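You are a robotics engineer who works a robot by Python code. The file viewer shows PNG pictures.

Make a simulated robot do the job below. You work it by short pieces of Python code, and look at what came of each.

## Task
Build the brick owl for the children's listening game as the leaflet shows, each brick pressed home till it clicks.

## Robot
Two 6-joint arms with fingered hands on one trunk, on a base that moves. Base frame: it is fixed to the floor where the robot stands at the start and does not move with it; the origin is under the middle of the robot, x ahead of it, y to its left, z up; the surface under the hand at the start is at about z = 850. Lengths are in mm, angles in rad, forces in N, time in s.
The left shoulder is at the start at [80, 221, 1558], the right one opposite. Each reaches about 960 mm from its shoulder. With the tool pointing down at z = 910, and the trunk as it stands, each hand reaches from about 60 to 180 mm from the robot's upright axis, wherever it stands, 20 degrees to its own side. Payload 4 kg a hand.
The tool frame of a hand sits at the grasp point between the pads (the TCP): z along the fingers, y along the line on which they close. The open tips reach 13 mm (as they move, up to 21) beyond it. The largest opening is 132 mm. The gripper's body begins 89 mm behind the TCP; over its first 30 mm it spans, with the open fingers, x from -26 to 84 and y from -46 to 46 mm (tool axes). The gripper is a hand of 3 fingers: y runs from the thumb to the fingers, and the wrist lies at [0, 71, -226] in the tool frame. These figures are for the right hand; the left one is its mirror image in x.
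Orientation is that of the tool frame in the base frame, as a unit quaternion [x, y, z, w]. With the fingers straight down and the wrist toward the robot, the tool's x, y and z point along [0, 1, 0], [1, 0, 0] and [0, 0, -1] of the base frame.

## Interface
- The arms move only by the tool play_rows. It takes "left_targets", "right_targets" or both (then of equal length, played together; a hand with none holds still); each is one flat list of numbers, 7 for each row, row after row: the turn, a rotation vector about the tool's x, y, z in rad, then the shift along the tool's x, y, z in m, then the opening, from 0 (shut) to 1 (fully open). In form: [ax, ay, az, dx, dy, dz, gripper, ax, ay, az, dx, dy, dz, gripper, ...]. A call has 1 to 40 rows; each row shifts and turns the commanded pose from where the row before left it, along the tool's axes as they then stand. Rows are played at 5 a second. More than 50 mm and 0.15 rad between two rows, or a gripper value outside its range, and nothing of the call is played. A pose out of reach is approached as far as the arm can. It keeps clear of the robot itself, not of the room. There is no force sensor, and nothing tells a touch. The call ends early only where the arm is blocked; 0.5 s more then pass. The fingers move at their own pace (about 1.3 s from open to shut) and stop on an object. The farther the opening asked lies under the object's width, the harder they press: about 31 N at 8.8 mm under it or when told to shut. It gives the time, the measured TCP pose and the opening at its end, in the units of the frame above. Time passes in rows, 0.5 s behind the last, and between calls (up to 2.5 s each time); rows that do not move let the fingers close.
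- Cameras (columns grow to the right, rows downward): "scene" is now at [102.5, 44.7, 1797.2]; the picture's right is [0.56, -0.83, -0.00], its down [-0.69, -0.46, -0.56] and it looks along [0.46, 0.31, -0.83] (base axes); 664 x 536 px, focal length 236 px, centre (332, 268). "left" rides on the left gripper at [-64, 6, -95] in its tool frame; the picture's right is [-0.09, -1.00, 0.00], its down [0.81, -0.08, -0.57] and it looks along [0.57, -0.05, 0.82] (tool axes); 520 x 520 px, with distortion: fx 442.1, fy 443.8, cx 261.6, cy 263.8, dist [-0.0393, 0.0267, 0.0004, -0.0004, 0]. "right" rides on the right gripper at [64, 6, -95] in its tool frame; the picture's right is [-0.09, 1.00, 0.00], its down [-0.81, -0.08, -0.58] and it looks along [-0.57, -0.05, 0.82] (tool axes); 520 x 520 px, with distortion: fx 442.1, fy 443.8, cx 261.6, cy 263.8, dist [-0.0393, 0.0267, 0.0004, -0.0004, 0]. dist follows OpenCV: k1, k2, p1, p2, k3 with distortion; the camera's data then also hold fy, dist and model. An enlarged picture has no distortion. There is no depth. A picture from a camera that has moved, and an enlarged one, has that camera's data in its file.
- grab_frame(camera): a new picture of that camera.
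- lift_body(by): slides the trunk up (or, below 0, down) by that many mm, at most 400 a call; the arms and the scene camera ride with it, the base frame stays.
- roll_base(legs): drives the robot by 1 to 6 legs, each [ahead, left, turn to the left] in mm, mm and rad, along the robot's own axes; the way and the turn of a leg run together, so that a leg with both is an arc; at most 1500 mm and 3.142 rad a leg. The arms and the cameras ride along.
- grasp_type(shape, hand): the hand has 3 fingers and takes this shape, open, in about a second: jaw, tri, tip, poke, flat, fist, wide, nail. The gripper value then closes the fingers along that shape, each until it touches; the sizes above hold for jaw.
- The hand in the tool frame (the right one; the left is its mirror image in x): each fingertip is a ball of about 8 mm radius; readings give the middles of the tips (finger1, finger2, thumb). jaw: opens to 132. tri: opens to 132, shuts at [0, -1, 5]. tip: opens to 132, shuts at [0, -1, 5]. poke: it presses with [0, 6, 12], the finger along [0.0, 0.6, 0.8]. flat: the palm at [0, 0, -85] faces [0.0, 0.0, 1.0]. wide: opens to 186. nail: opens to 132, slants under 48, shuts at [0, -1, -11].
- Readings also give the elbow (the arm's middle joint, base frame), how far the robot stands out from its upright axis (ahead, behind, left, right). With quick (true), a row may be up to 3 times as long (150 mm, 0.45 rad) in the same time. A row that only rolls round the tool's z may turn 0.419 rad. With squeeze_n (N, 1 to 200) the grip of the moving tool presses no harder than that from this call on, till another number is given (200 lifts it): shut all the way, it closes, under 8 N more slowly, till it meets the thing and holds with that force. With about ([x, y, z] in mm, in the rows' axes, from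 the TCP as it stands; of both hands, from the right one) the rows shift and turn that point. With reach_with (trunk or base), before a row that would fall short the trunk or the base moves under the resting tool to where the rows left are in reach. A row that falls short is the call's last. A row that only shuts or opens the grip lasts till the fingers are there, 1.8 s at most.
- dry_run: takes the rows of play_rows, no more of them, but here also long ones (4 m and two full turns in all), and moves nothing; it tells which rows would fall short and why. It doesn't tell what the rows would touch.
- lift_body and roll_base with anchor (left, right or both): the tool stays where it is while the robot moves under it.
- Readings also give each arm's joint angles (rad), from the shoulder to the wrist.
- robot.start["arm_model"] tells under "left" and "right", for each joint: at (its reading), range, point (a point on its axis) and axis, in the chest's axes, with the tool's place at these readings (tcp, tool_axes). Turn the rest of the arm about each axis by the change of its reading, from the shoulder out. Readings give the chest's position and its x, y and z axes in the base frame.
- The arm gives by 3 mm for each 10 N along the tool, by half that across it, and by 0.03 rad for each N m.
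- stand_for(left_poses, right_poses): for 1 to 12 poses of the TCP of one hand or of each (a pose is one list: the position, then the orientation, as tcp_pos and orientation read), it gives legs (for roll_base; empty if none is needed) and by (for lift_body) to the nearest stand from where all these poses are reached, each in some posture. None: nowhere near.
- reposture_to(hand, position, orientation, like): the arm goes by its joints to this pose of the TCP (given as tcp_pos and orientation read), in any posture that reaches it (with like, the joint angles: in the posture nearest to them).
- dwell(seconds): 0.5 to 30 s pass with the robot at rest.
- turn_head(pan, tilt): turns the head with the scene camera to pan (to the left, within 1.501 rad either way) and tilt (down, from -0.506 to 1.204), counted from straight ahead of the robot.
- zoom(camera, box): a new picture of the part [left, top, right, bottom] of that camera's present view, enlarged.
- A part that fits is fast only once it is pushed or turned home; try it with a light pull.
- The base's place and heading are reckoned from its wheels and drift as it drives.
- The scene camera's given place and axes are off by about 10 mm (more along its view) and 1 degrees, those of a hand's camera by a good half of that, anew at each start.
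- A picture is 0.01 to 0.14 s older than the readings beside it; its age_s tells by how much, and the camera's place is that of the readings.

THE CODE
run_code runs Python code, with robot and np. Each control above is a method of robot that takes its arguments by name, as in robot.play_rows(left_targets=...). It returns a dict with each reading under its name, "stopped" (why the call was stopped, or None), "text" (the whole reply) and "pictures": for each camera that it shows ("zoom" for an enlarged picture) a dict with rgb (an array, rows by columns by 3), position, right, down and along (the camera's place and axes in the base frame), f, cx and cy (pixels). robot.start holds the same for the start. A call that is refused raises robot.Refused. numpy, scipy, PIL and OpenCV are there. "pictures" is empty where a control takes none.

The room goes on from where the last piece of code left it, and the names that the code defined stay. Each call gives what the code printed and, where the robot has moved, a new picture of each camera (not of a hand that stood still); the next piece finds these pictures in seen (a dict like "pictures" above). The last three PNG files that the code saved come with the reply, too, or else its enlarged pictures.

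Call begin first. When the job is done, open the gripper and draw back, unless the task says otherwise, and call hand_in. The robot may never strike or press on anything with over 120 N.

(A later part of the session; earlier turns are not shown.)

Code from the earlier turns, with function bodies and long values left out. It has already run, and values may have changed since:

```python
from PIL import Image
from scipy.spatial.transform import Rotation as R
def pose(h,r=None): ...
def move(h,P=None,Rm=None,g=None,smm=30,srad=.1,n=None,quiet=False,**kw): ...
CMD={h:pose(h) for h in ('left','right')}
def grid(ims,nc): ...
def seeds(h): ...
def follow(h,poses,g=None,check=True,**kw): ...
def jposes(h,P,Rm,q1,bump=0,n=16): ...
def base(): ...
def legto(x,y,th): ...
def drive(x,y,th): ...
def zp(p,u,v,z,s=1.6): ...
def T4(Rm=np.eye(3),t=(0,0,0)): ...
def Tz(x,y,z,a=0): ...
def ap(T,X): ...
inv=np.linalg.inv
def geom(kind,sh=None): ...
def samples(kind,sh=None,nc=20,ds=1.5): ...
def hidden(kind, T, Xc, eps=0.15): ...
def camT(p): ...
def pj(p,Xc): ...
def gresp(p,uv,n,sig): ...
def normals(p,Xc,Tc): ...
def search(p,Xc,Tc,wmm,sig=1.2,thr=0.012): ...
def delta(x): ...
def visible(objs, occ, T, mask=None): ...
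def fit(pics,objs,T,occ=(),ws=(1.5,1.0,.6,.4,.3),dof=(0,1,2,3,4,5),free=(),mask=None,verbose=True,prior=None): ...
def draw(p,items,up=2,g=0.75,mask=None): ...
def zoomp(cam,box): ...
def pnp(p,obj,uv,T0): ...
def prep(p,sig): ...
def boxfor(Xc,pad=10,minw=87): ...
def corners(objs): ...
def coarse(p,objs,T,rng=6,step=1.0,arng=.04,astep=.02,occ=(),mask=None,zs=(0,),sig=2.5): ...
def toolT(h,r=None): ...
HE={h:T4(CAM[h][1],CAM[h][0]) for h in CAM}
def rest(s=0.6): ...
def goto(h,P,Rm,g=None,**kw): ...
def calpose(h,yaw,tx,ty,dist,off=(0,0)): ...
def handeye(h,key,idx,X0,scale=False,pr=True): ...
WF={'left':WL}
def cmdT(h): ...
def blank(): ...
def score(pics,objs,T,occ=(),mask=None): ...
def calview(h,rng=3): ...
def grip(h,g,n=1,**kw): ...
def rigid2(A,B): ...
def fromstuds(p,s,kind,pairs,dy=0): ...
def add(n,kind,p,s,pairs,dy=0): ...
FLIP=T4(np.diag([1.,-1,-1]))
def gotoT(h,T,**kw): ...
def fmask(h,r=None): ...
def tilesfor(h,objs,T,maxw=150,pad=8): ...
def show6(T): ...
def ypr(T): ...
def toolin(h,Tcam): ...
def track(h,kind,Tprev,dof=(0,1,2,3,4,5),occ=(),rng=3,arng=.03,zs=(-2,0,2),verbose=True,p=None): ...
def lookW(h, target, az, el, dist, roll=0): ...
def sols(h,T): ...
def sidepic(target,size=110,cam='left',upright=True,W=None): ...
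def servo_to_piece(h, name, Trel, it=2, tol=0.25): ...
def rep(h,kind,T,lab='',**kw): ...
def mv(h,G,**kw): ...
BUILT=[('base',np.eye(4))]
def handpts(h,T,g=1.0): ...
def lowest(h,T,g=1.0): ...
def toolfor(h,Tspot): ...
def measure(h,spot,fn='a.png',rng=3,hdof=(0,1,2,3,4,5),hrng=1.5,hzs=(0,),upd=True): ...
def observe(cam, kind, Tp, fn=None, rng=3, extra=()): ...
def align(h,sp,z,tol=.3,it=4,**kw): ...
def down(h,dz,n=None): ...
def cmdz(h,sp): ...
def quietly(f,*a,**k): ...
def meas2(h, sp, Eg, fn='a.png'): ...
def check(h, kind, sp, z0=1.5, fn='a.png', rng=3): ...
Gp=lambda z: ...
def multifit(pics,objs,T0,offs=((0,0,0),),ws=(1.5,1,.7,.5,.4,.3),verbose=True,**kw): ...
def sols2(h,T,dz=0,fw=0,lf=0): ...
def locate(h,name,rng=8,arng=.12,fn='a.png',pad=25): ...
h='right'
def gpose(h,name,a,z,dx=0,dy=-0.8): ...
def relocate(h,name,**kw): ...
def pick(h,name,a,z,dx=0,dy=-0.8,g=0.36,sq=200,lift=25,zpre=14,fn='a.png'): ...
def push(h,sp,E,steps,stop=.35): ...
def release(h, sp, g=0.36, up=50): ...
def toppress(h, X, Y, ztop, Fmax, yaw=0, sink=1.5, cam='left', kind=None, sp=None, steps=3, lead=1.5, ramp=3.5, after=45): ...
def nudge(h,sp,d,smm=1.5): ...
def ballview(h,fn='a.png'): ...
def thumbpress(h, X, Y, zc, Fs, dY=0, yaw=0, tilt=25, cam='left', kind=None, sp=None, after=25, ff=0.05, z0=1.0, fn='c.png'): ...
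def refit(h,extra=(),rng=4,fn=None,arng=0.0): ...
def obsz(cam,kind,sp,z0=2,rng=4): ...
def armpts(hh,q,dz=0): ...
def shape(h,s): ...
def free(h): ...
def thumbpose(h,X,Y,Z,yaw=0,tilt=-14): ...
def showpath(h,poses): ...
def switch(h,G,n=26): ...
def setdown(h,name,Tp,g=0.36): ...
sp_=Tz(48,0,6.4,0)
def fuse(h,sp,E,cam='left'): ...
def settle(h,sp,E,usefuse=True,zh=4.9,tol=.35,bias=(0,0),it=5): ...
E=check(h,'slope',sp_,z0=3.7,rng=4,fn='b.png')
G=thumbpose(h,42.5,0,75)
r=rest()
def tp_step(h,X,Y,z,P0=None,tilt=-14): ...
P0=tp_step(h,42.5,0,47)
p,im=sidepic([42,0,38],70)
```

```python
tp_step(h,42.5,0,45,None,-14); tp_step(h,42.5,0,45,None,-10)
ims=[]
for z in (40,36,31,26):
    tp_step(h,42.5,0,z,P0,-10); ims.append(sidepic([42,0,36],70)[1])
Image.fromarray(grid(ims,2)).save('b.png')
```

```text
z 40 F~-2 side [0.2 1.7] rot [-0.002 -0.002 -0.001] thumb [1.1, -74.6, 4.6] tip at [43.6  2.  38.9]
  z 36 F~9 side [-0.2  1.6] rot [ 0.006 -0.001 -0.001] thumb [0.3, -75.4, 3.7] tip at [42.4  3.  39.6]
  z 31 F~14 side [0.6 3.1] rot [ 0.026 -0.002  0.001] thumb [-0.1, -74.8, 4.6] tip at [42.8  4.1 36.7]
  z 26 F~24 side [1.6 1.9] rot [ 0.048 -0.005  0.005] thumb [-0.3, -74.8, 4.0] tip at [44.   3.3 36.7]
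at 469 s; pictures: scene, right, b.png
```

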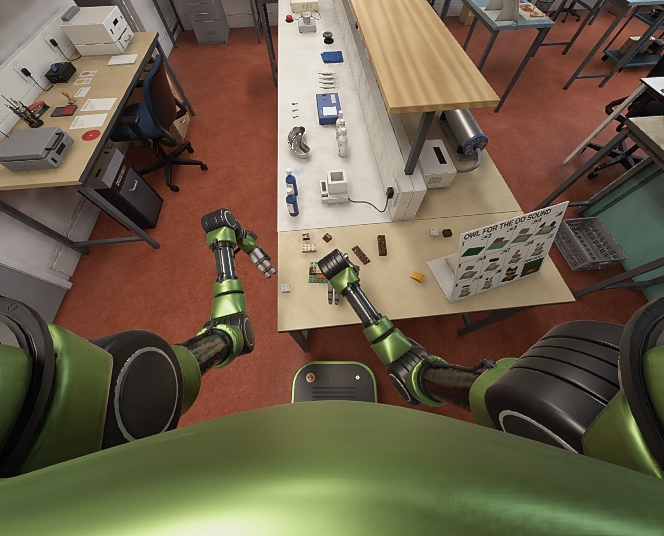

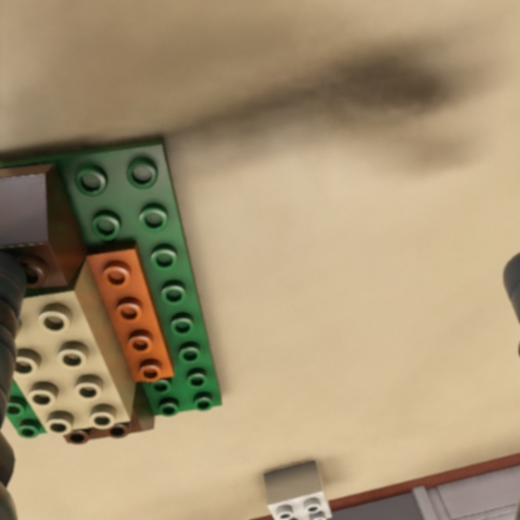

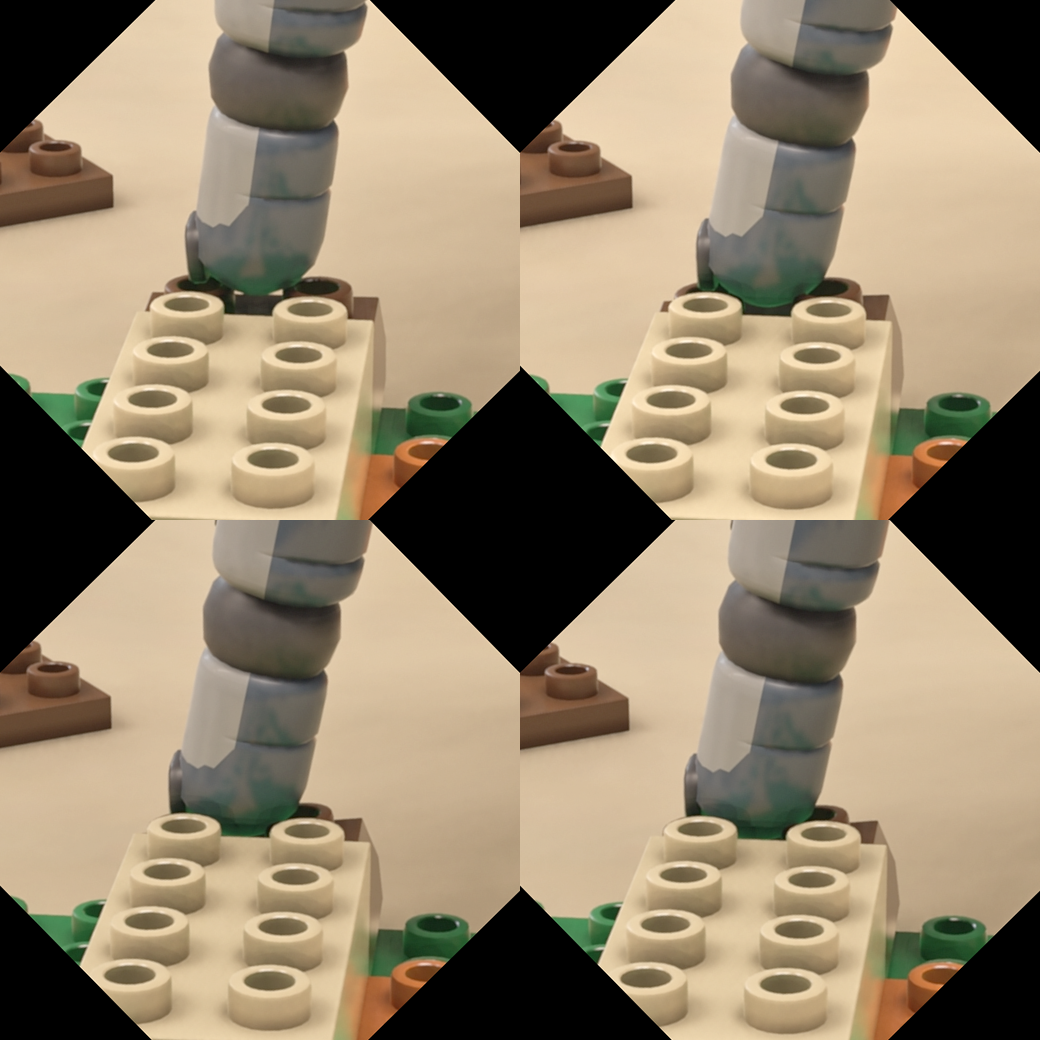

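```python
mv(h,thumbpose(h,42.5,0,42,0,-10),smm=3); mv(h,thumbpose(h,42.5,0,55,0,-10),smm=8)
def viewpose(h,X,z=65): return WF[h]@Tz(X,0,z)@FLIP
gotoT(h,viewpose(h,45,72)); rest(.5)
def check2(h,kind,sp,fn='a.png',tilts=((0,0),(4,0),(-4,0),(8,0),(-8,0),(0,4),(0,-4)),zs=(0,2),rng=5):
    refit(h,[(kind,Tz(0,0,1.5)@sp)],rng=rng,arng=.015)
    Tb=inv(cmdT(h)@HE[h])@WF[h]; m=fmask(h); occ=[(k,Tb@t) for k,t in BUILT]
    p=zoomp(h,boxfor(ap(Tb@sp,corners(kind)),14,minw=80)); best=None
    for tx,ty in tilts:
        for z in (zs if (tx,ty)==(0,0) else (max(abs(tx),abs(ty))*.28,)):
            T=fit([p],kind,Tb@sp@T4(R.from_rotvec(np.radians([tx,ty,0])).as_matrix(),(0,0,z)),dof=(2,3,4),occ=occ,mask=m,ws=(1,.8,.6,.4,.3),verbose=False)
            s=score([p],kind,T,occ,m)
            if best is None or s>best[0]: best=(s,T)
    T=fit([p],kind,best[1],dof=(2,3,4),occ=occ,mask=m,ws=(.4,.3)); E=inv(sp)@inv(Tb)@T
    prof,b,_,_=geom(kind); cz=ap(E,np.array([[x,y,0] for x in (prof[0,0],prof[1,0]) for y in (-b,b)]))[:,2]
    print(' SEAT',kind,ypr(E),'corner gaps (-x-y,-x+y,+x-y,+x+y)',cz.round(2))
    if fn: Image.fromarray(draw(p,[(BUILT,Tb),(kind,T)],mask=m,up=1.5)).save(fn)
    return E
E=check2(h,'slope',sp_)
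```

```text
right t 472.2 pos [499.5 596.8 923.3] dpos [-1.4  0.7  1.6] drot [0.001 0.003 0.001] w 131.1 q [-0.527, 0.129, 0.0, 1.604, -0.384, -1.147, -2.522] 
  fit base n 2584 of 2738 inl 0.61 med 0.093 {}
  frame moved [-0.21 -2.28  0.35] yaw -1.24 tilt [-0.01 -0.2 ] | from table [-1.41  8.53  1.03] yaw -2.92 tilt [ 0.04 -0.12]
  fit slope n 254 of 271 inl 0.62 med 0.080 {}
 SEAT slope [ 0.   -0.07  1.74] yaw 0.14 tilt [-1.12  6.53] corner gaps (-x-y,-x+y,+x-y,+x+y) [ 3.22 -0.35  3.83  0.26]
at 473 s; pictures: scene, right, a.png
```

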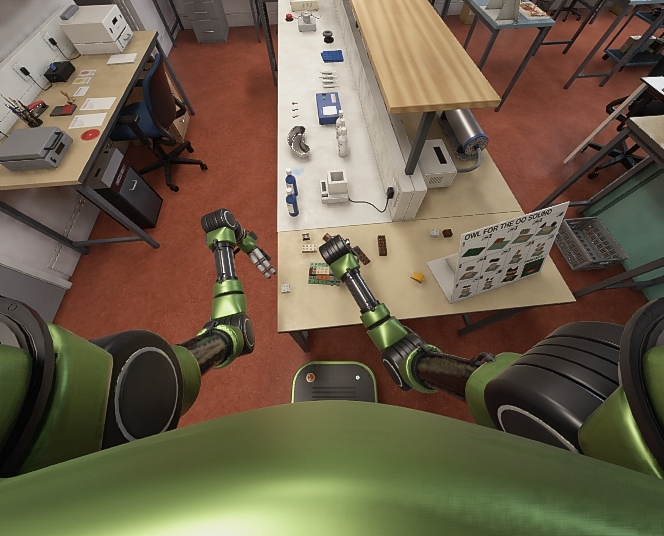

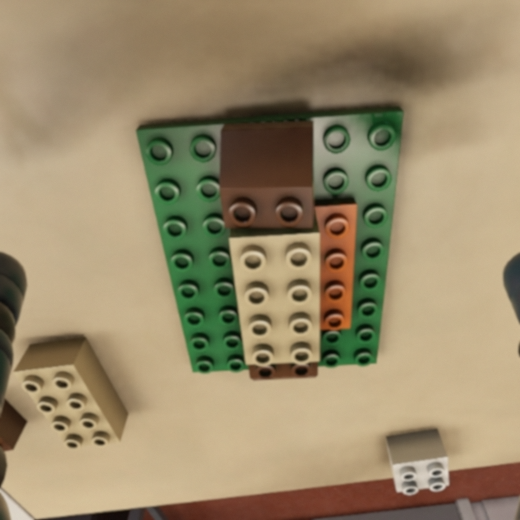

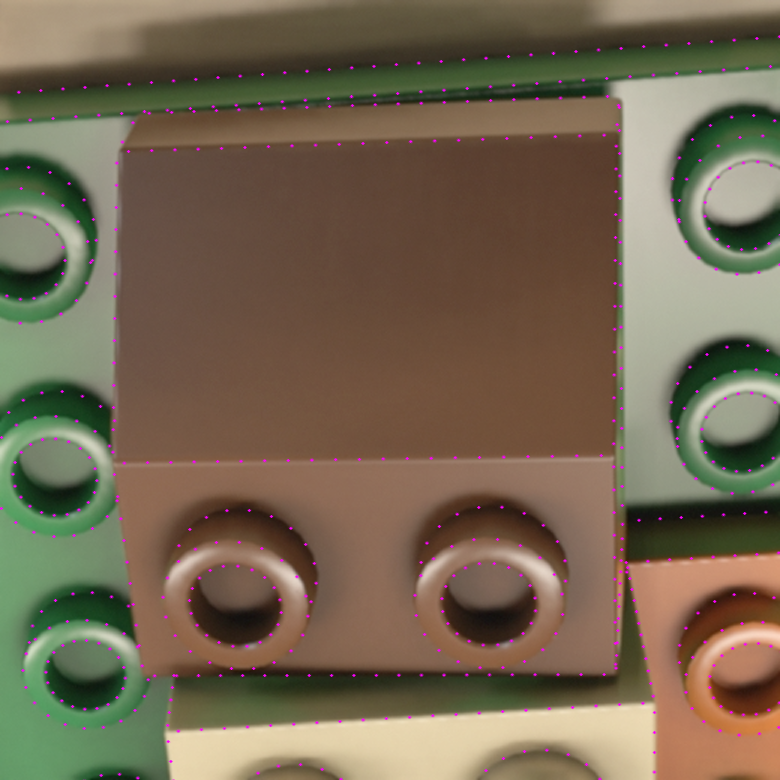

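```python
gotoT(h,thumbpose(h,41.5,-6,62,0,-12)); rest(.5); refit(h,[('slope',sp_@E)],rng=3)
P0=tp_step(h,41.5,-6,46,None,-12); ims=[]
for Y,z in ((-6.3,39),(-8,34),(-9.5,29)):
    tp_step(h,41.5,Y,z,P0,-12); ims.append(sidepic([42,0,36],70)[1])
mv(h,thumbpose(h,41.5,-8,41,0,-12),smm=3); mv(h,thumbpose(h,41.5,-8,55,0,-12),smm=8); ims.append(sidepic([42,0,36],70)[1])
Image.fromarray(grid(ims,2)).save('b.png')
gotoT(h,viewpose(h,45,72)); rest(.5)
E=check2(h,'slope',sp_)
```

```text
right t 473.9 pos [418.4 589.4 931.3] dpos [-1.6  1.5 -0.3] drot [-0.001  0.002 -0.   ] w 131.1 q [-0.586, 0.072, 0.0, 1.731, -0.291, -1.407, -2.506] 
  fit base n 1881 of 2431 inl 0.57 med 0.103 {}
  frame moved [0.86 0.01 0.1 ] yaw -0.03 tilt [ 0.   -0.13] | from table [-0.55  8.5   1.13] yaw -2.95 tilt [ 0.03 -0.25]
  z 39 F~7 side [-2.6 -1.8] rot [ 0.002  0.003 -0.001] thumb [0.2, -75.7, 4.2] tip at [38.8 -6.5 40.9]
  z 34 F~13 side [-1.6  1.2] rot [ 0.017 -0.002 -0.   ] thumb [0.4, -75.9, 3.8] tip at [40.  -4.7 39.1]
  z 29 F~20 side [-1.9  0.8] rot [ 0.026 -0.001 -0.002] thumb [0.2, -75.1, 3.6] tip at [39.5 -7.2 37.2]
right t 484.6 pos [494.8 592.3 922.5] dpos [-2.5 -2.6  0.3] drot [ 0.002  0.002 -0.002] w 131.9 q [-0.532, 0.119, 0.0, 1.618, -0.401, -1.157, -2.494] 
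  fit base n 2570 of 2722 inl 0.61 med 0.091 {}
  frame moved [-1.52  0.44  0.12] yaw 0.18 tilt [-0.14  0.13] | from table [-2.04  9.01  1.25] yaw -2.77 tilt [-0.1  -0.12]
  fit slope n 207 of 243 inl 0.84 med 0.035 {}
 SEAT slope [ 0.03 -0.    0.97] yaw 0.01 tilt [ 0.34 -0.14] corner gaps (-x-y,-x+y,+x-y,+x+y) [1.02 1.1  0.83 0.91]
at 485 s; pictures: scene, right, b.png, a.png
```

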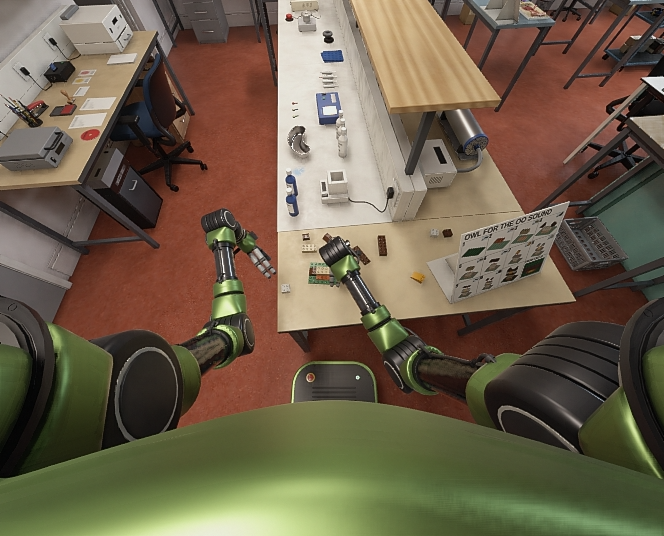

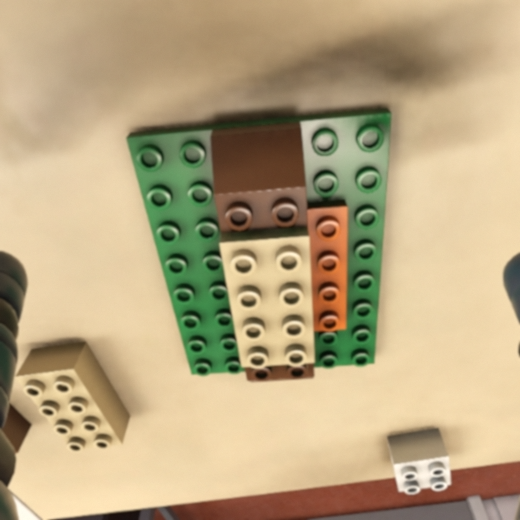

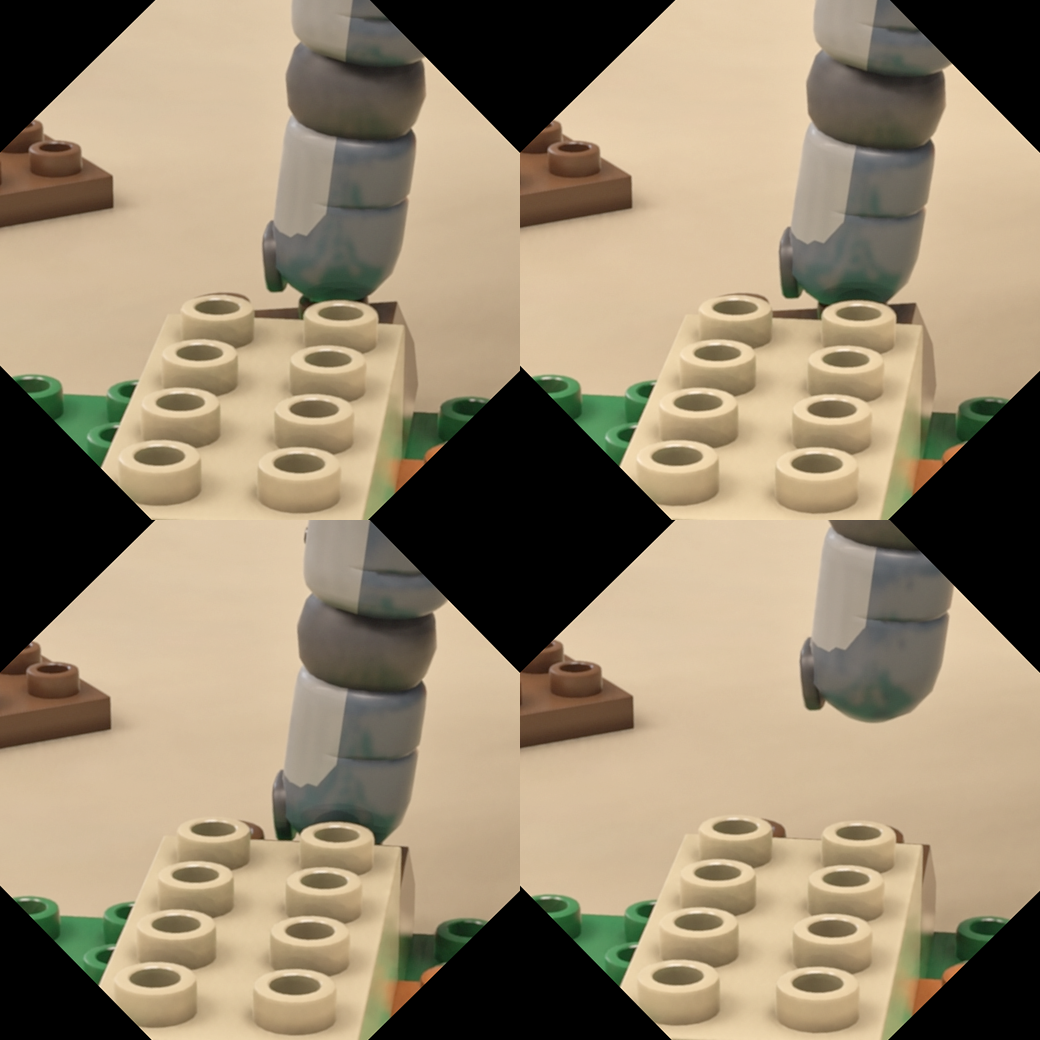

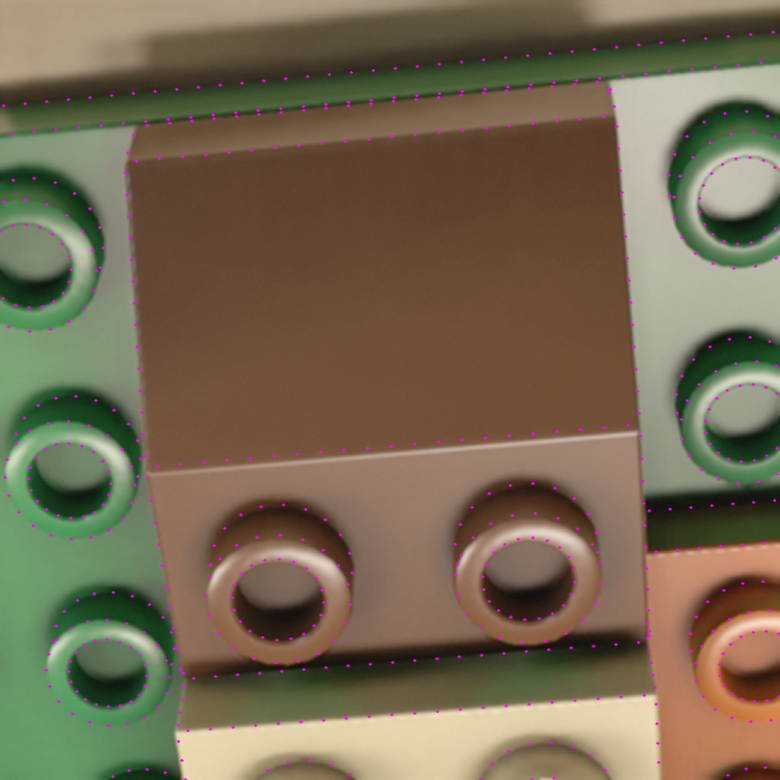

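```python
gotoT(h,thumbpose(h,43.5,0,60,0,-12)); rest(.5); refit(h,[('slope',sp_)],rng=3)
P0=tp_step(h,43.5,-0.5,44,None,-12)
for Y,z in ((-0.5,35),(-1.5,28),(-2.5,19)):
    tp_step(h,43.5,Y,z,P0,-12)
mv(h,thumbpose(h,43.5,-0.5,39,0,-12),smm=3); mv(h,thumbpose(h,43.5,0,60,0,-12),smm=8)
gotoT(h,viewpose(h,70,80)); rest(.5)
Tr=lookW('right',[50,0,15],180,32,215,40); print(sols(h,Tr),lowest(h,Tr))
```

```text
right t 486.1 pos [424.8 586.8 929.6] dpos [-1.9 -0.8 -0.3] drot [0.001 0.001 0.002] w 131.9 q [-0.571, 0.08, 0.0, 1.714, -0.286, -1.393, -2.522] 
  fit base n 1940 of 2475 inl 0.56 med 0.104 {}
  frame moved [ 1.26 -0.1  -0.27] yaw -0.16 tilt [0.06 0.06] | from table [-0.79  8.85  0.98] yaw -2.94 tilt [-0.04 -0.06]
  z 35 F~5 side [ 0.4 -1.1] rot [ 0.012 -0.001 -0.005] thumb [0.2, -75.2, 3.4] tip at [43.6 -0.2 37.9]
  z 28 F~27 side [-0.4  0.5] rot [ 0.036 -0.001  0.003] thumb [0.2, -75.2, 3.4] tip at [43.3  0.8 39. ]
  z 19 F~42 side [1.1 0.8] rot [ 0.069 -0.003  0.001] thumb [0.5, -75.5, 3.0] tip at [45.   1.  37.3]
right t 497.9 pos [500.6 569.8 930.1] dpos [-0.9 -0.8 -0. ] drot [-0.005  0.001 -0.001] w 132.1 q [-0.483, 0.091, 0.0, 1.676, -0.374, -1.173, -2.559] 
[([-0.08, 0.22, 0.0, 1.46, 0.16, -1.41, -2.5], 0.5)] (array([ 93., 100.,  19., 129., 136.,  54., 110., 111., 180., 229.]), array([[125., -66., 102.],
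       [104., -55., 109.],
       [153.,  60.,  28.]]))
at 498 s; pictures: scene, right, 974_zoom.png
```

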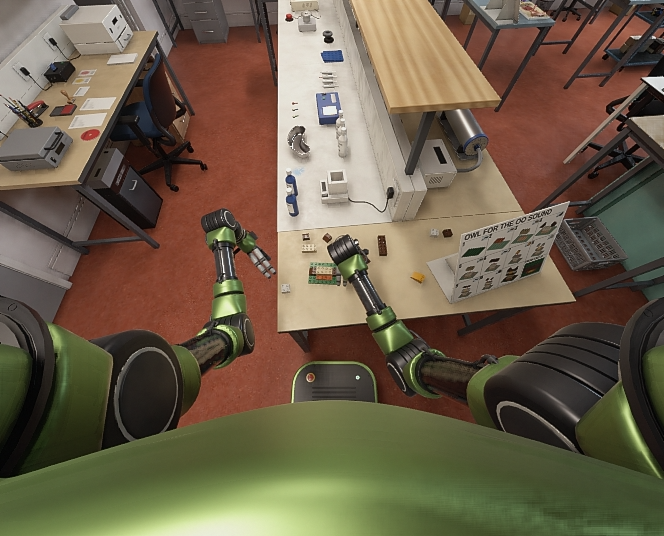

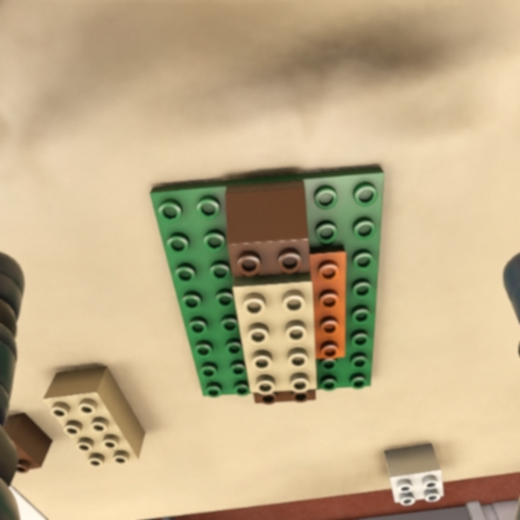

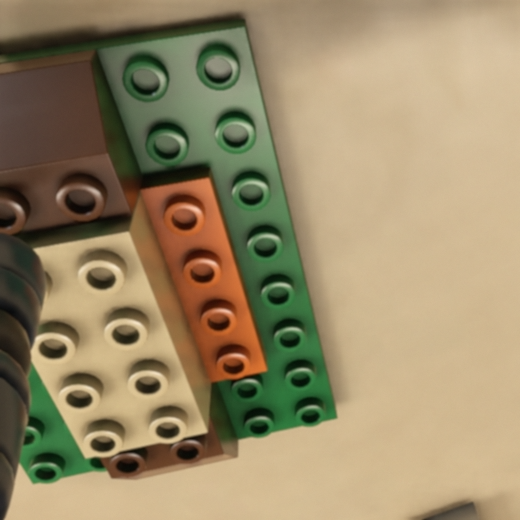

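```python
Tr=lookW('right',[50,0,15],180,30,235,22); print(sols(h,Tr),lowest(h,Tr))
gotoT(h,Tr); rest(.5)
E=check2(h,'slope',sp_,fn=None,tilts=((0,0),(2,0),(-2,0)),zs=(0,1))
p,im=sidepic([56,0,14],58,cam='right'); Image.fromarray(im).resize((900,900),Image.LANCZOS).save('b.png')
```

```text
[([-0.03, 0.09, 0.0, 1.64, 0.25, -1.24, -2.75], 0.25)] (array([ 81.,  91.,  43., 121., 130.,  81., 125., 116., 190., 234.]), array([[156., -73.,  90.],
       [135., -68., 100.],
       [160.,  70.,  52.]]))
right t 499.9 pos [513.4 485.4 927.7] dpos [-1.7 -1.5 -0.2] drot [-0.001  0.001  0.   ] w 132.1 q [-0.026, 0.08, 0.0, 1.655, 0.255, -1.246, -2.758] 
  fit base n 2298 of 2400 inl 0.47 med 0.129 {}
  frame moved [-1.92  0.09  1.06] yaw 0.18 tilt [0.43 0.04] | from table [-2.71  9.04  2.04] yaw -2.75 tilt [ 0.38 -0.05]
  fit slope n 231 of 233 inl 0.69 med 0.074 {}
 SEAT slope [-0.    0.01  0.32] yaw -0.01 tilt [-0.53  1.06] corner gaps (-x-y,-x+y,+x-y,+x+y) [ 0.46 -0.12  0.75  0.17]
at 500 s; pictures: scene, right, b.png
```

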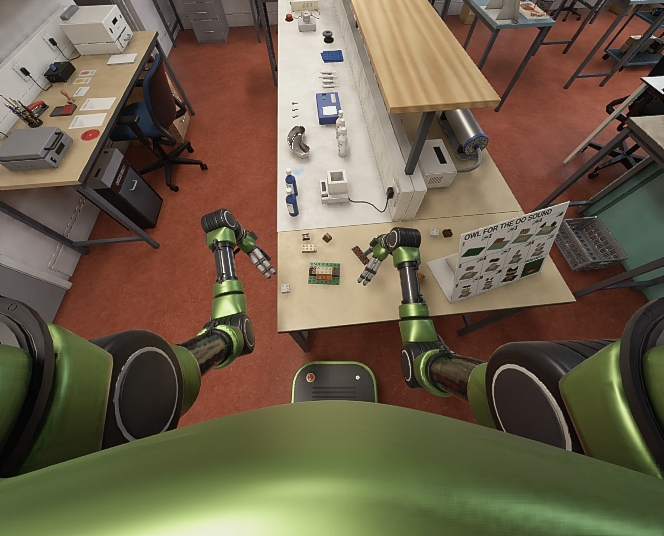

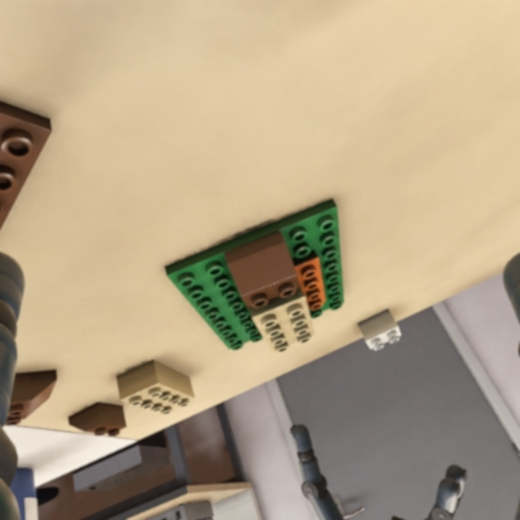

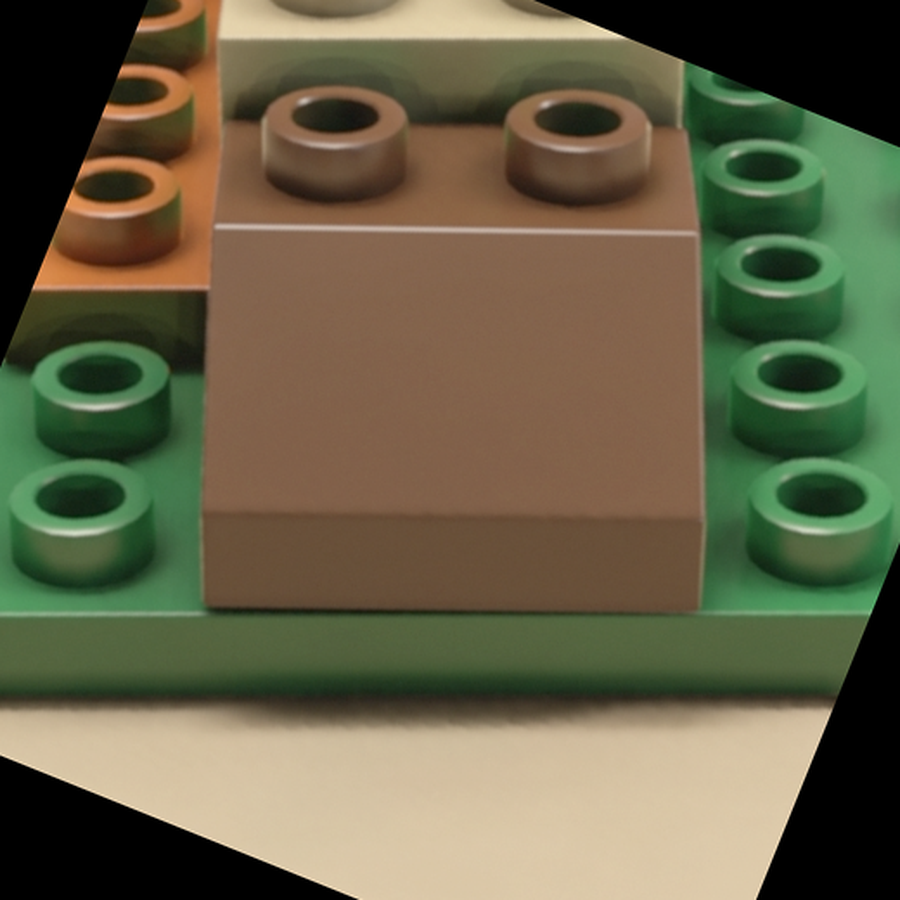

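```python
def thumbgo(h,X,Y,zc,F,dY=-1.5,tilt=-12,extra=(),look=True):
    gotoT(h,thumbpose(h,X,Y,zc+24,0,tilt)); rest(.5); refit(h,extra,rng=4)
    P0=tp_step(h,X,Y,zc+7,None,tilt); tot=F*.44
    for s in (.35,.7,1): tp_step(h,X,Y+dY*s,zc-tot*s,P0,tilt)
    im=sidepic([X,0,zc-3],70)[1] if look else None
    mv(h,thumbpose(h,X,Y,zc+2,0,tilt),smm=3); mv(h,thumbpose(h,X,Y,zc+24,0,tilt),smm=8); return im
im=thumbgo(h,42.5,-5.5,37.5,36,extra=[('slope',sp_)]); Image.fromarray(im).save('c.png')
gotoT(h,viewpose(h,90,85))
Tr=lookW('right',[50,0,15],180,30,235,22); gotoT(h,Tr); rest(.5)
E=check2(h,'slope',sp_,fn=None,tilts=((0,0),(2,0),(-2,0)),zs=(0,1))
p,im=sidepic([56,0,14],58,cam='right'); Image.fromarray(im).resize((900,900),Image.LANCZOS).save('b.png')
```

```text
right t 502.0 pos [420.8 586.4 931.5] dpos [-0.4 -1.3 -0.5] drot [-0.001  0.     0.001] w 132.1 q [-0.579, 0.073, 0.0, 1.731, -0.284, -1.403, -2.515] 
  fit base n 1896 of 2449 inl 0.57 med 0.104 {}
  frame moved [ 2.31 -0.92 -2.29] yaw -0.06 tilt [-0.26  0.07] | from table [-0.46  8.02 -0.27] yaw -2.81 tilt [0.13 0.04]
  z 32.0 F~9 side [-0.7  0.1] rot [ 0.021 -0.008 -0.001] thumb [-0.3, -74.8, 4.4] tip at [41.2 -4.9 35.8]
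  z 26.4 F~21 side [ 0.6 -0.6] rot [ 0.045 -0.005 -0.002] thumb [-0.3, -74.8, 4.4] tip at [42.4 -5.8 35.5]
  z 21.7 F~36 side [-0.5  2.2] rot [ 0.06  -0.004  0.001] thumb [0.3, -75.2, 3.8] tip at [42.2 -2.7 36.8]
right t 513.7 pos [501.7 549.5 934.5] dpos [-2.4 -0.7  0.8] drot [0.002 0.001 0.003] w 131.0 q [-0.438, 0.059, 0.0, 1.723, -0.335, -1.168, -2.613] 
right t 515.1 pos [514.5 486.2 926.3] dpos [-0.3 -0.   0.1] drot [0.005 0.001 0.002] w 131.0 q [-0.024, 0.079, 0.0, 1.651, 0.264, -1.243, -2.763] 
  fit base n 2305 of 2395 inl 0.46 med 0.132 {}
  frame moved [-0.97  0.93  1.02] yaw 0.07 tilt [0.06 0.06] | from table [-1.37  9.    0.75] yaw -2.74 tilt [0.19 0.09]
  fit slope n 230 of 232 inl 0.67 med 0.095 {}
 SEAT slope [-0.    0.02  0.12] yaw -0.02 tilt [-0.69  0.16] corner gaps (-x-y,-x+y,+x-y,+x+y) [-0.02 -0.11  0.35  0.27]
at 516 s; pictures: scene, c.png, b.png
```

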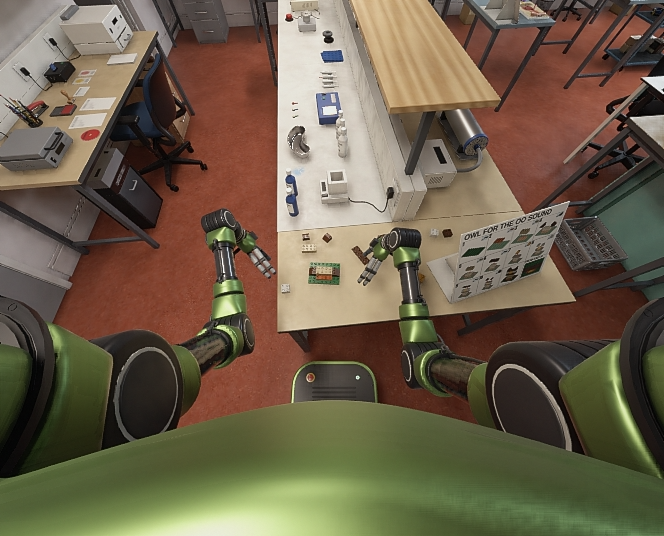

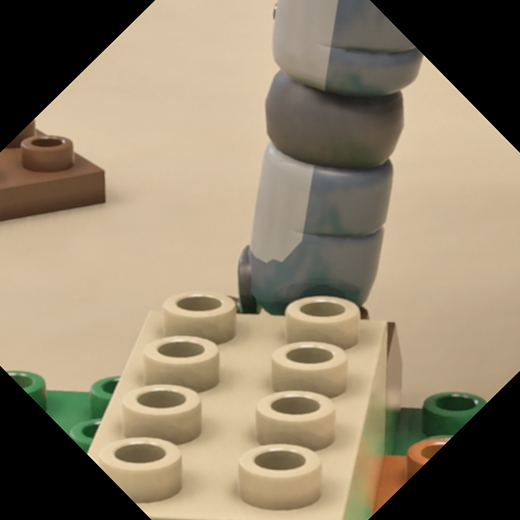

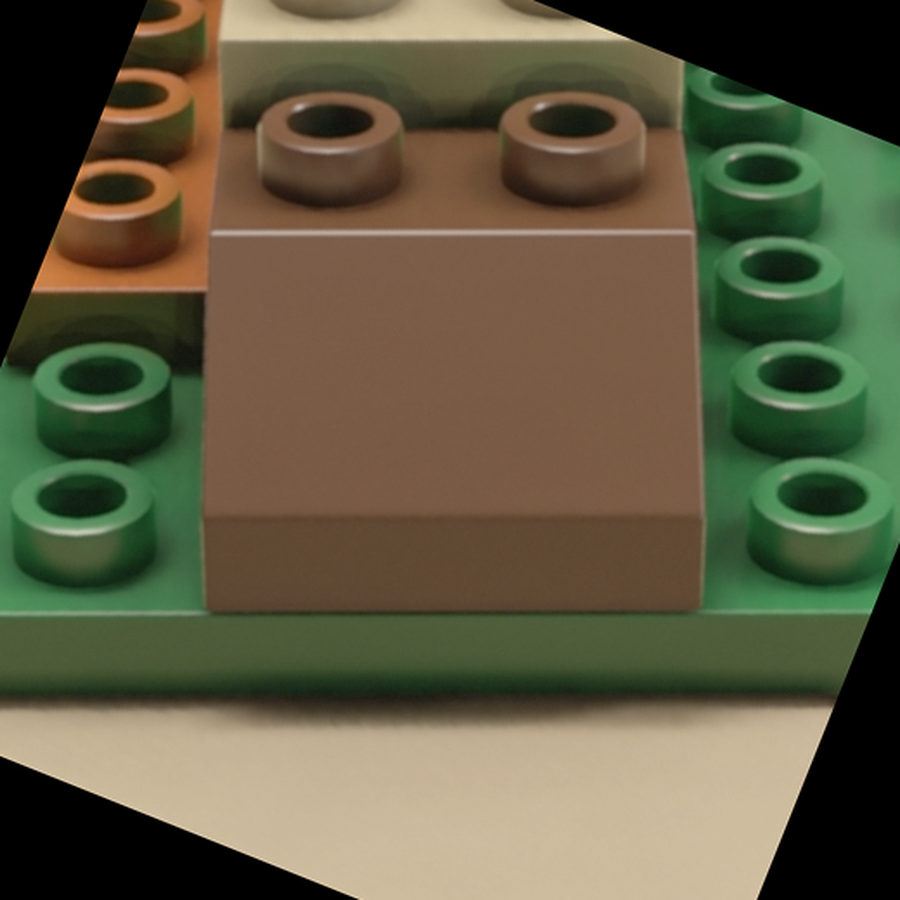

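```python
gotoT(h,viewpose(h,90,85))
im1=thumbgo(h,49,-0.5,33.8,36,extra=[('slope',sp_)])
BUILT.append(('slope',sp_))
gotoT(h,thumbpose(h,49,0,70,0,-12)); gotoT(h,thumbpose(h,-48.5,0,70,0,-12))
im2=thumbgo(h,-48.5,-0.5,33.8,36)
Image.fromarray(np.hstack([im1,im2])).save('c.png')
gotoT(h,thumbpose(h,-48.5,0,75,0,-12)); gotoT(h,viewpose(h,90,95))
Tr=lookW('right',[50,0,15],180,30,235,22); gotoT(h,Tr); rest(.5)
def seat(h,i,**kw):
    item=BUILT.pop(i)
    try: return check2(h,item[0],item[1],fn=None,tilts=((0,0),(2,0),(-2,0)),zs=(0,1),**kw)
    finally: BUILT.insert(i,item)
seat('right',4); seat('left',3,rng=8)
Image.fromarray(np.hstack([sidepic([-56,0,14],58,cam='left')[1],sidepic([56,0,14],58,cam='right')[1]])).resize((1560,780),Image.LANCZOS).save('b.png')
```

```text
right t 517.0 pos [504.6 550.7 935. ] dpos [-0.5 -0.5  0.4] drot [-0.002  0.003 -0.003] w 131.0 q [-0.438, 0.07, 0.0, 1.712, -0.337, -1.171, -2.611] 
right t 518.1 pos [426.9 581.5 929.1] dpos [-0.6  0.4  1.8] drot [-0.007  0.002 -0.003] w 131.0 q [-0.557, 0.077, 0.0, 1.716, -0.279, -1.395, -2.534] 
  fit base n 2009 of 2484 inl 0.55 med 0.104 {}
  frame moved [-0.22 -0.59 -0.49] yaw 0.04 tilt [ 0.08 -0.32] | from table [-1.62  8.42  0.26] yaw -2.70 tilt [ 0.25 -0.23]
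  z 28.3 F~21 side [-2.1 -0.1] rot [ 0.034 -0.007 -0.   ] thumb [-0.3, -75.4, 2.4] tip at [46.4  1.  38.3]
  z 22.7 F~36 side [-1.4  0.5] rot [ 0.055 -0.007  0.001] thumb [0.4, -75.6, 3.9] tip at [47.9  1.4 37.4]
  z 18.0 F~47 side [-1.5  1.7] rot [ 0.074 -0.013  0.002] thumb [0.6, -74.7, 3.4] tip at [48.1  1.6 37.9]
right t 529.6 pos [424.9 579.5 938.7] dpos [-2.1 -1.5  0.2] drot [ 0.004  0.004 -0.002] w 132.1 q [-0.557, 0.068, 0.0, 1.758, -0.274, -1.415, -2.539] 
right t 530.7 pos [410.2 676.6 940. ] dpos [-2.  -0.8  1.2] drot [ 0.001  0.004 -0.002] w 132.1 q [-0.728, 0.237, 0.0, 1.541, -0.34, -1.422, -2.367] 
right t 531.4 pos [410.  676.3 926.7] dpos [-1.7 -1.   0.1] drot [ 0.004  0.004 -0.002] w 132.1 q [-0.726, 0.236, 0.0, 1.508, -0.342, -1.389, -2.353] 
  fit base n 876 of 2856 inl 0.66 med 0.075 {}
  frame moved [-0.81  1.43  1.34] yaw 0.02 tilt [-0.48  0.14] | from table [-2.35  9.88  1.61] yaw -2.68 tilt [-0.23 -0.08]
  z 28.3 F~17 side [0.1 1.4] rot [0.031 0.002 0.004] thumb [-0.1, -74.6, 4.2] tip at [-48.4   1.4  35.5]
  z 22.7 F~33 side [-0.8  3.1] rot [0.054 0.001 0.002] thumb [0.1, -76.0, 3.9] tip at [-49.3   4.3  36.2]
  z 18.0 F~44 side [-0.5  1.5] rot [0.069 0.001 0.003] thumb [0.3, -76.1, 5.2] tip at [-48.6   2.4  34.4]
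right t 543.8 pos [411.4 679.1 947.4] dpos [-2.2 -0.1  2.5] drot [-0.001  0.002  0.005] w 131.6 q [-0.731, 0.25, 0.0, 1.543, -0.346, -1.443, -2.375] 
right t 545.2 pos [504.9 552.3 947.4] dpos [-0.6 -0.7  1.3] drot [0.004 0.003 0.003] w 131.6 q [-0.443, 0.073, 0.0, 1.747, -0.335, -1.204, -2.625] 
right t 546.7 pos [514.8 488.4 930.2] dpos [-1.6 -0.6  1.2] drot [ 0.003 -0.     0.005] w 131.6 q [-0.031, 0.082, 0.0, 1.66, 0.255, -1.253, -2.759] 
  fit base n 2296 of 2406 inl 0.47 med 0.131 {}
  frame moved [-0.51  1.88 -1.37] yaw -0.30 tilt [0.4  0.21] | from table [-2.77 11.78  0.24] yaw -2.98 tilt [0.18 0.11]
  fit slope n 230 of 232 inl 0.59 med 0.089 {}
 SEAT slope [ 0.   -0.01  0.12] yaw 0.01 tilt [-0.63  0.11] corner gaps (-x-y,-x+y,+x-y,+x+y) [-0.02 -0.08  0.33  0.27]
  fit base n 2440 of 2478 inl 0.44 med 0.138 {}
  frame moved [-1.8  -1.64  0.14] yaw -1.16 tilt [ 0.05 -0.08] | from table [-1.77  8.9  -0.8 ] yaw -3.03 tilt [0.16 0.02]
  fit slope n 248 of 255 inl 0.73 med 0.066 {}
 SEAT slope [ 0.   -0.02 -0.1 ] yaw 0.00 tilt [-0.43 -0.04] corner gaps (-x-y,-x+y,+x-y,+x+y) [-0.23 -0.2   0.01  0.03]
at 547 s; pictures: scene, right, c.png, b.png
```

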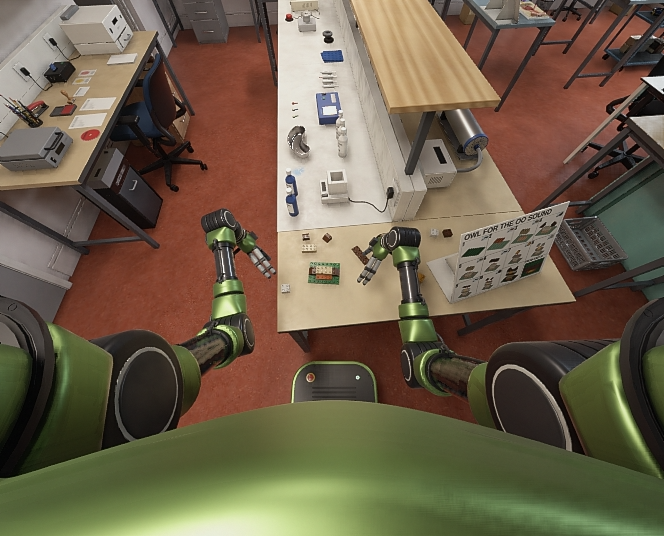

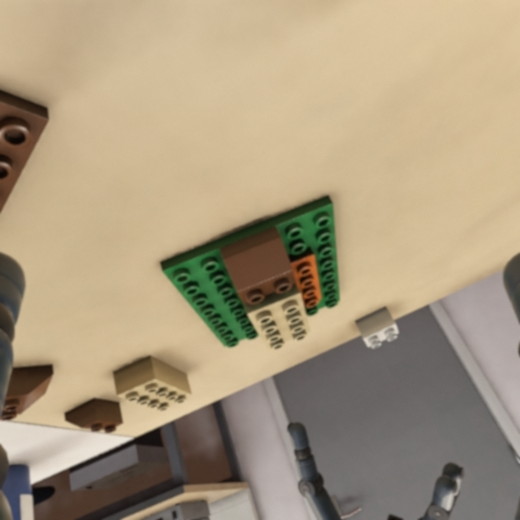

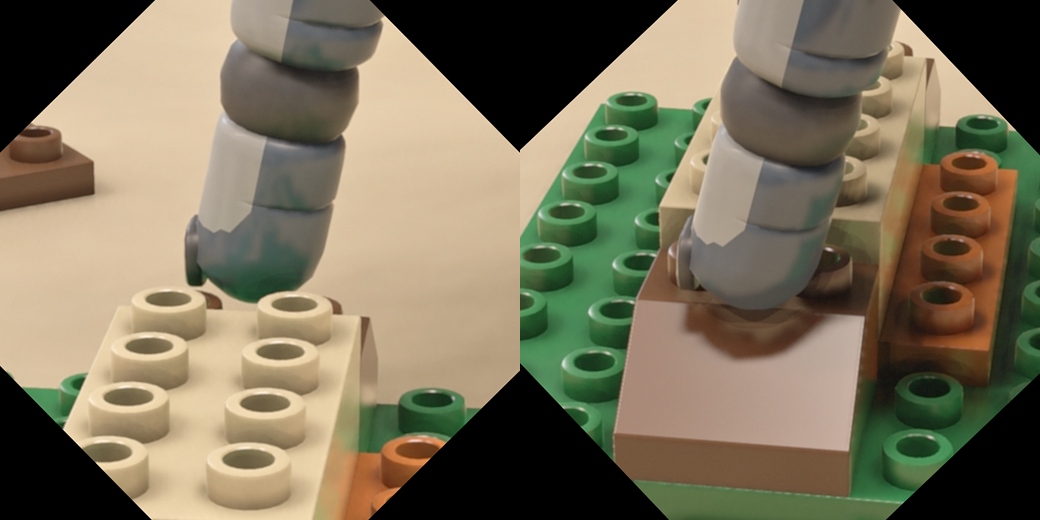

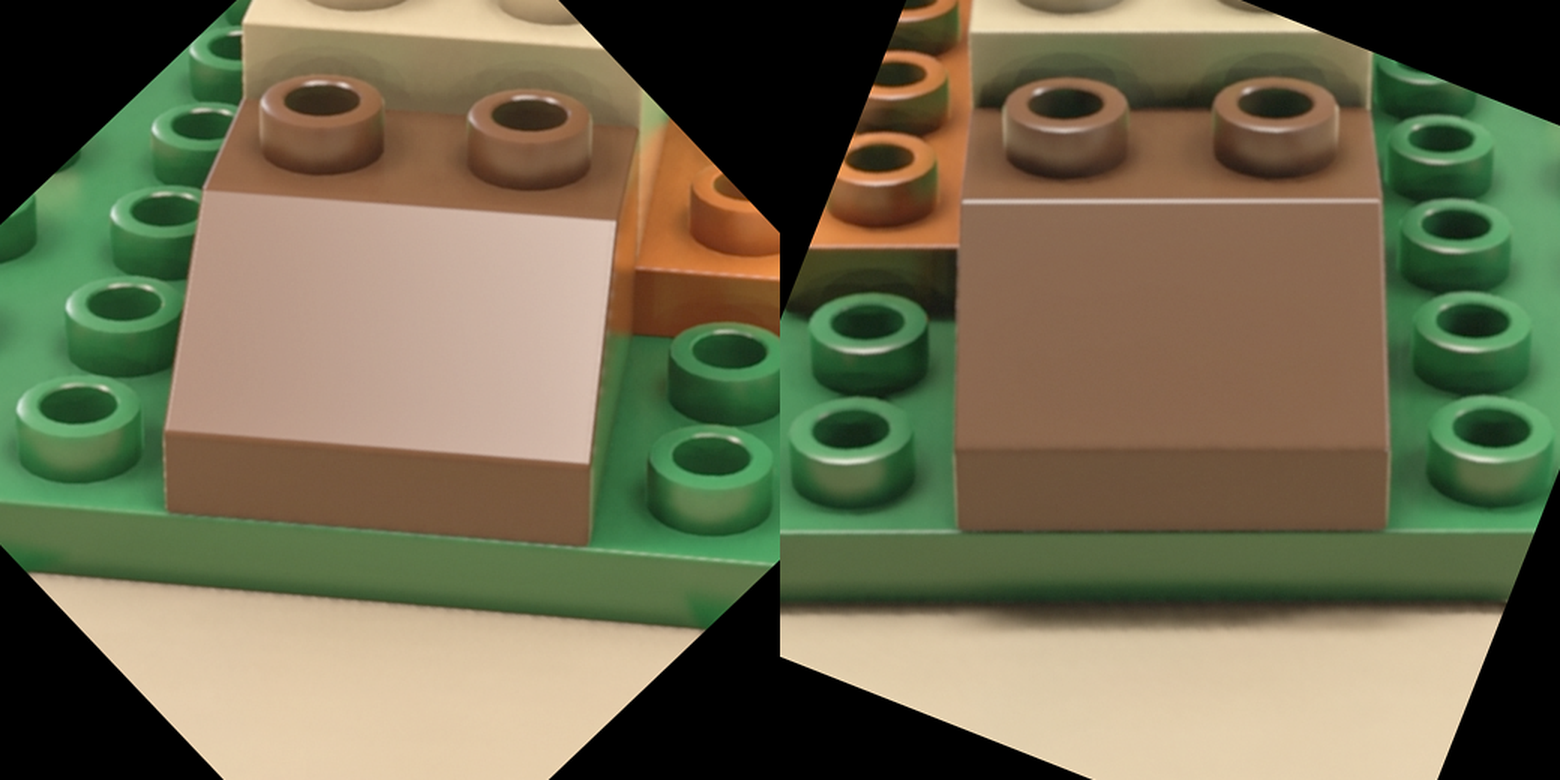

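```python
gotoT(h,viewpose(h,90,100))
G=gpose(h,'tan1',0,52); print(sols(h,G),sols(h,gpose(h,'tan1',0,18)))
follow(h,[(G[:3,3]+[0,0,45],G[:3,:3]),(G[:3,3],G[:3,:3])],g=0.45); rest()
p,T=locate(h,'tan1')
```

```text
right t 548.5 pos [505.4 552.1 950.5] dpos [-1.9 -1.   1.4] drot [-0.002  0.005  0.001] w 131.6 q [-0.442, 0.08, 0.0, 1.747, -0.333, -1.215, -2.623] 
[([-0.58, 0.65, 0.0, 0.75, -0.47, -0.84, -2.38], 0.62)] [([-0.58, 0.73, 0.0, 0.5, -0.56, -0.68, -2.26], 0.46)]
right t 550.5 pos [586.9 726.9 901.7] dpos [-1.7 -0.9  0.9] drot [-0.003  0.003  0.002] w 59.1 q [-0.588, 0.614, 0.0, 0.819, -0.459, -0.867, -2.393] 
  coarse [-2.  2.  0.] 0.0 score 0.202
  fit tan n 539 of 585 inl 0.74 med 0.061 {}
  tan1 [-69.96 124.76   1.03] yaw 2.61 tilt [-0. -0.]
at 551 s; pictures: scene, right, a.png
```

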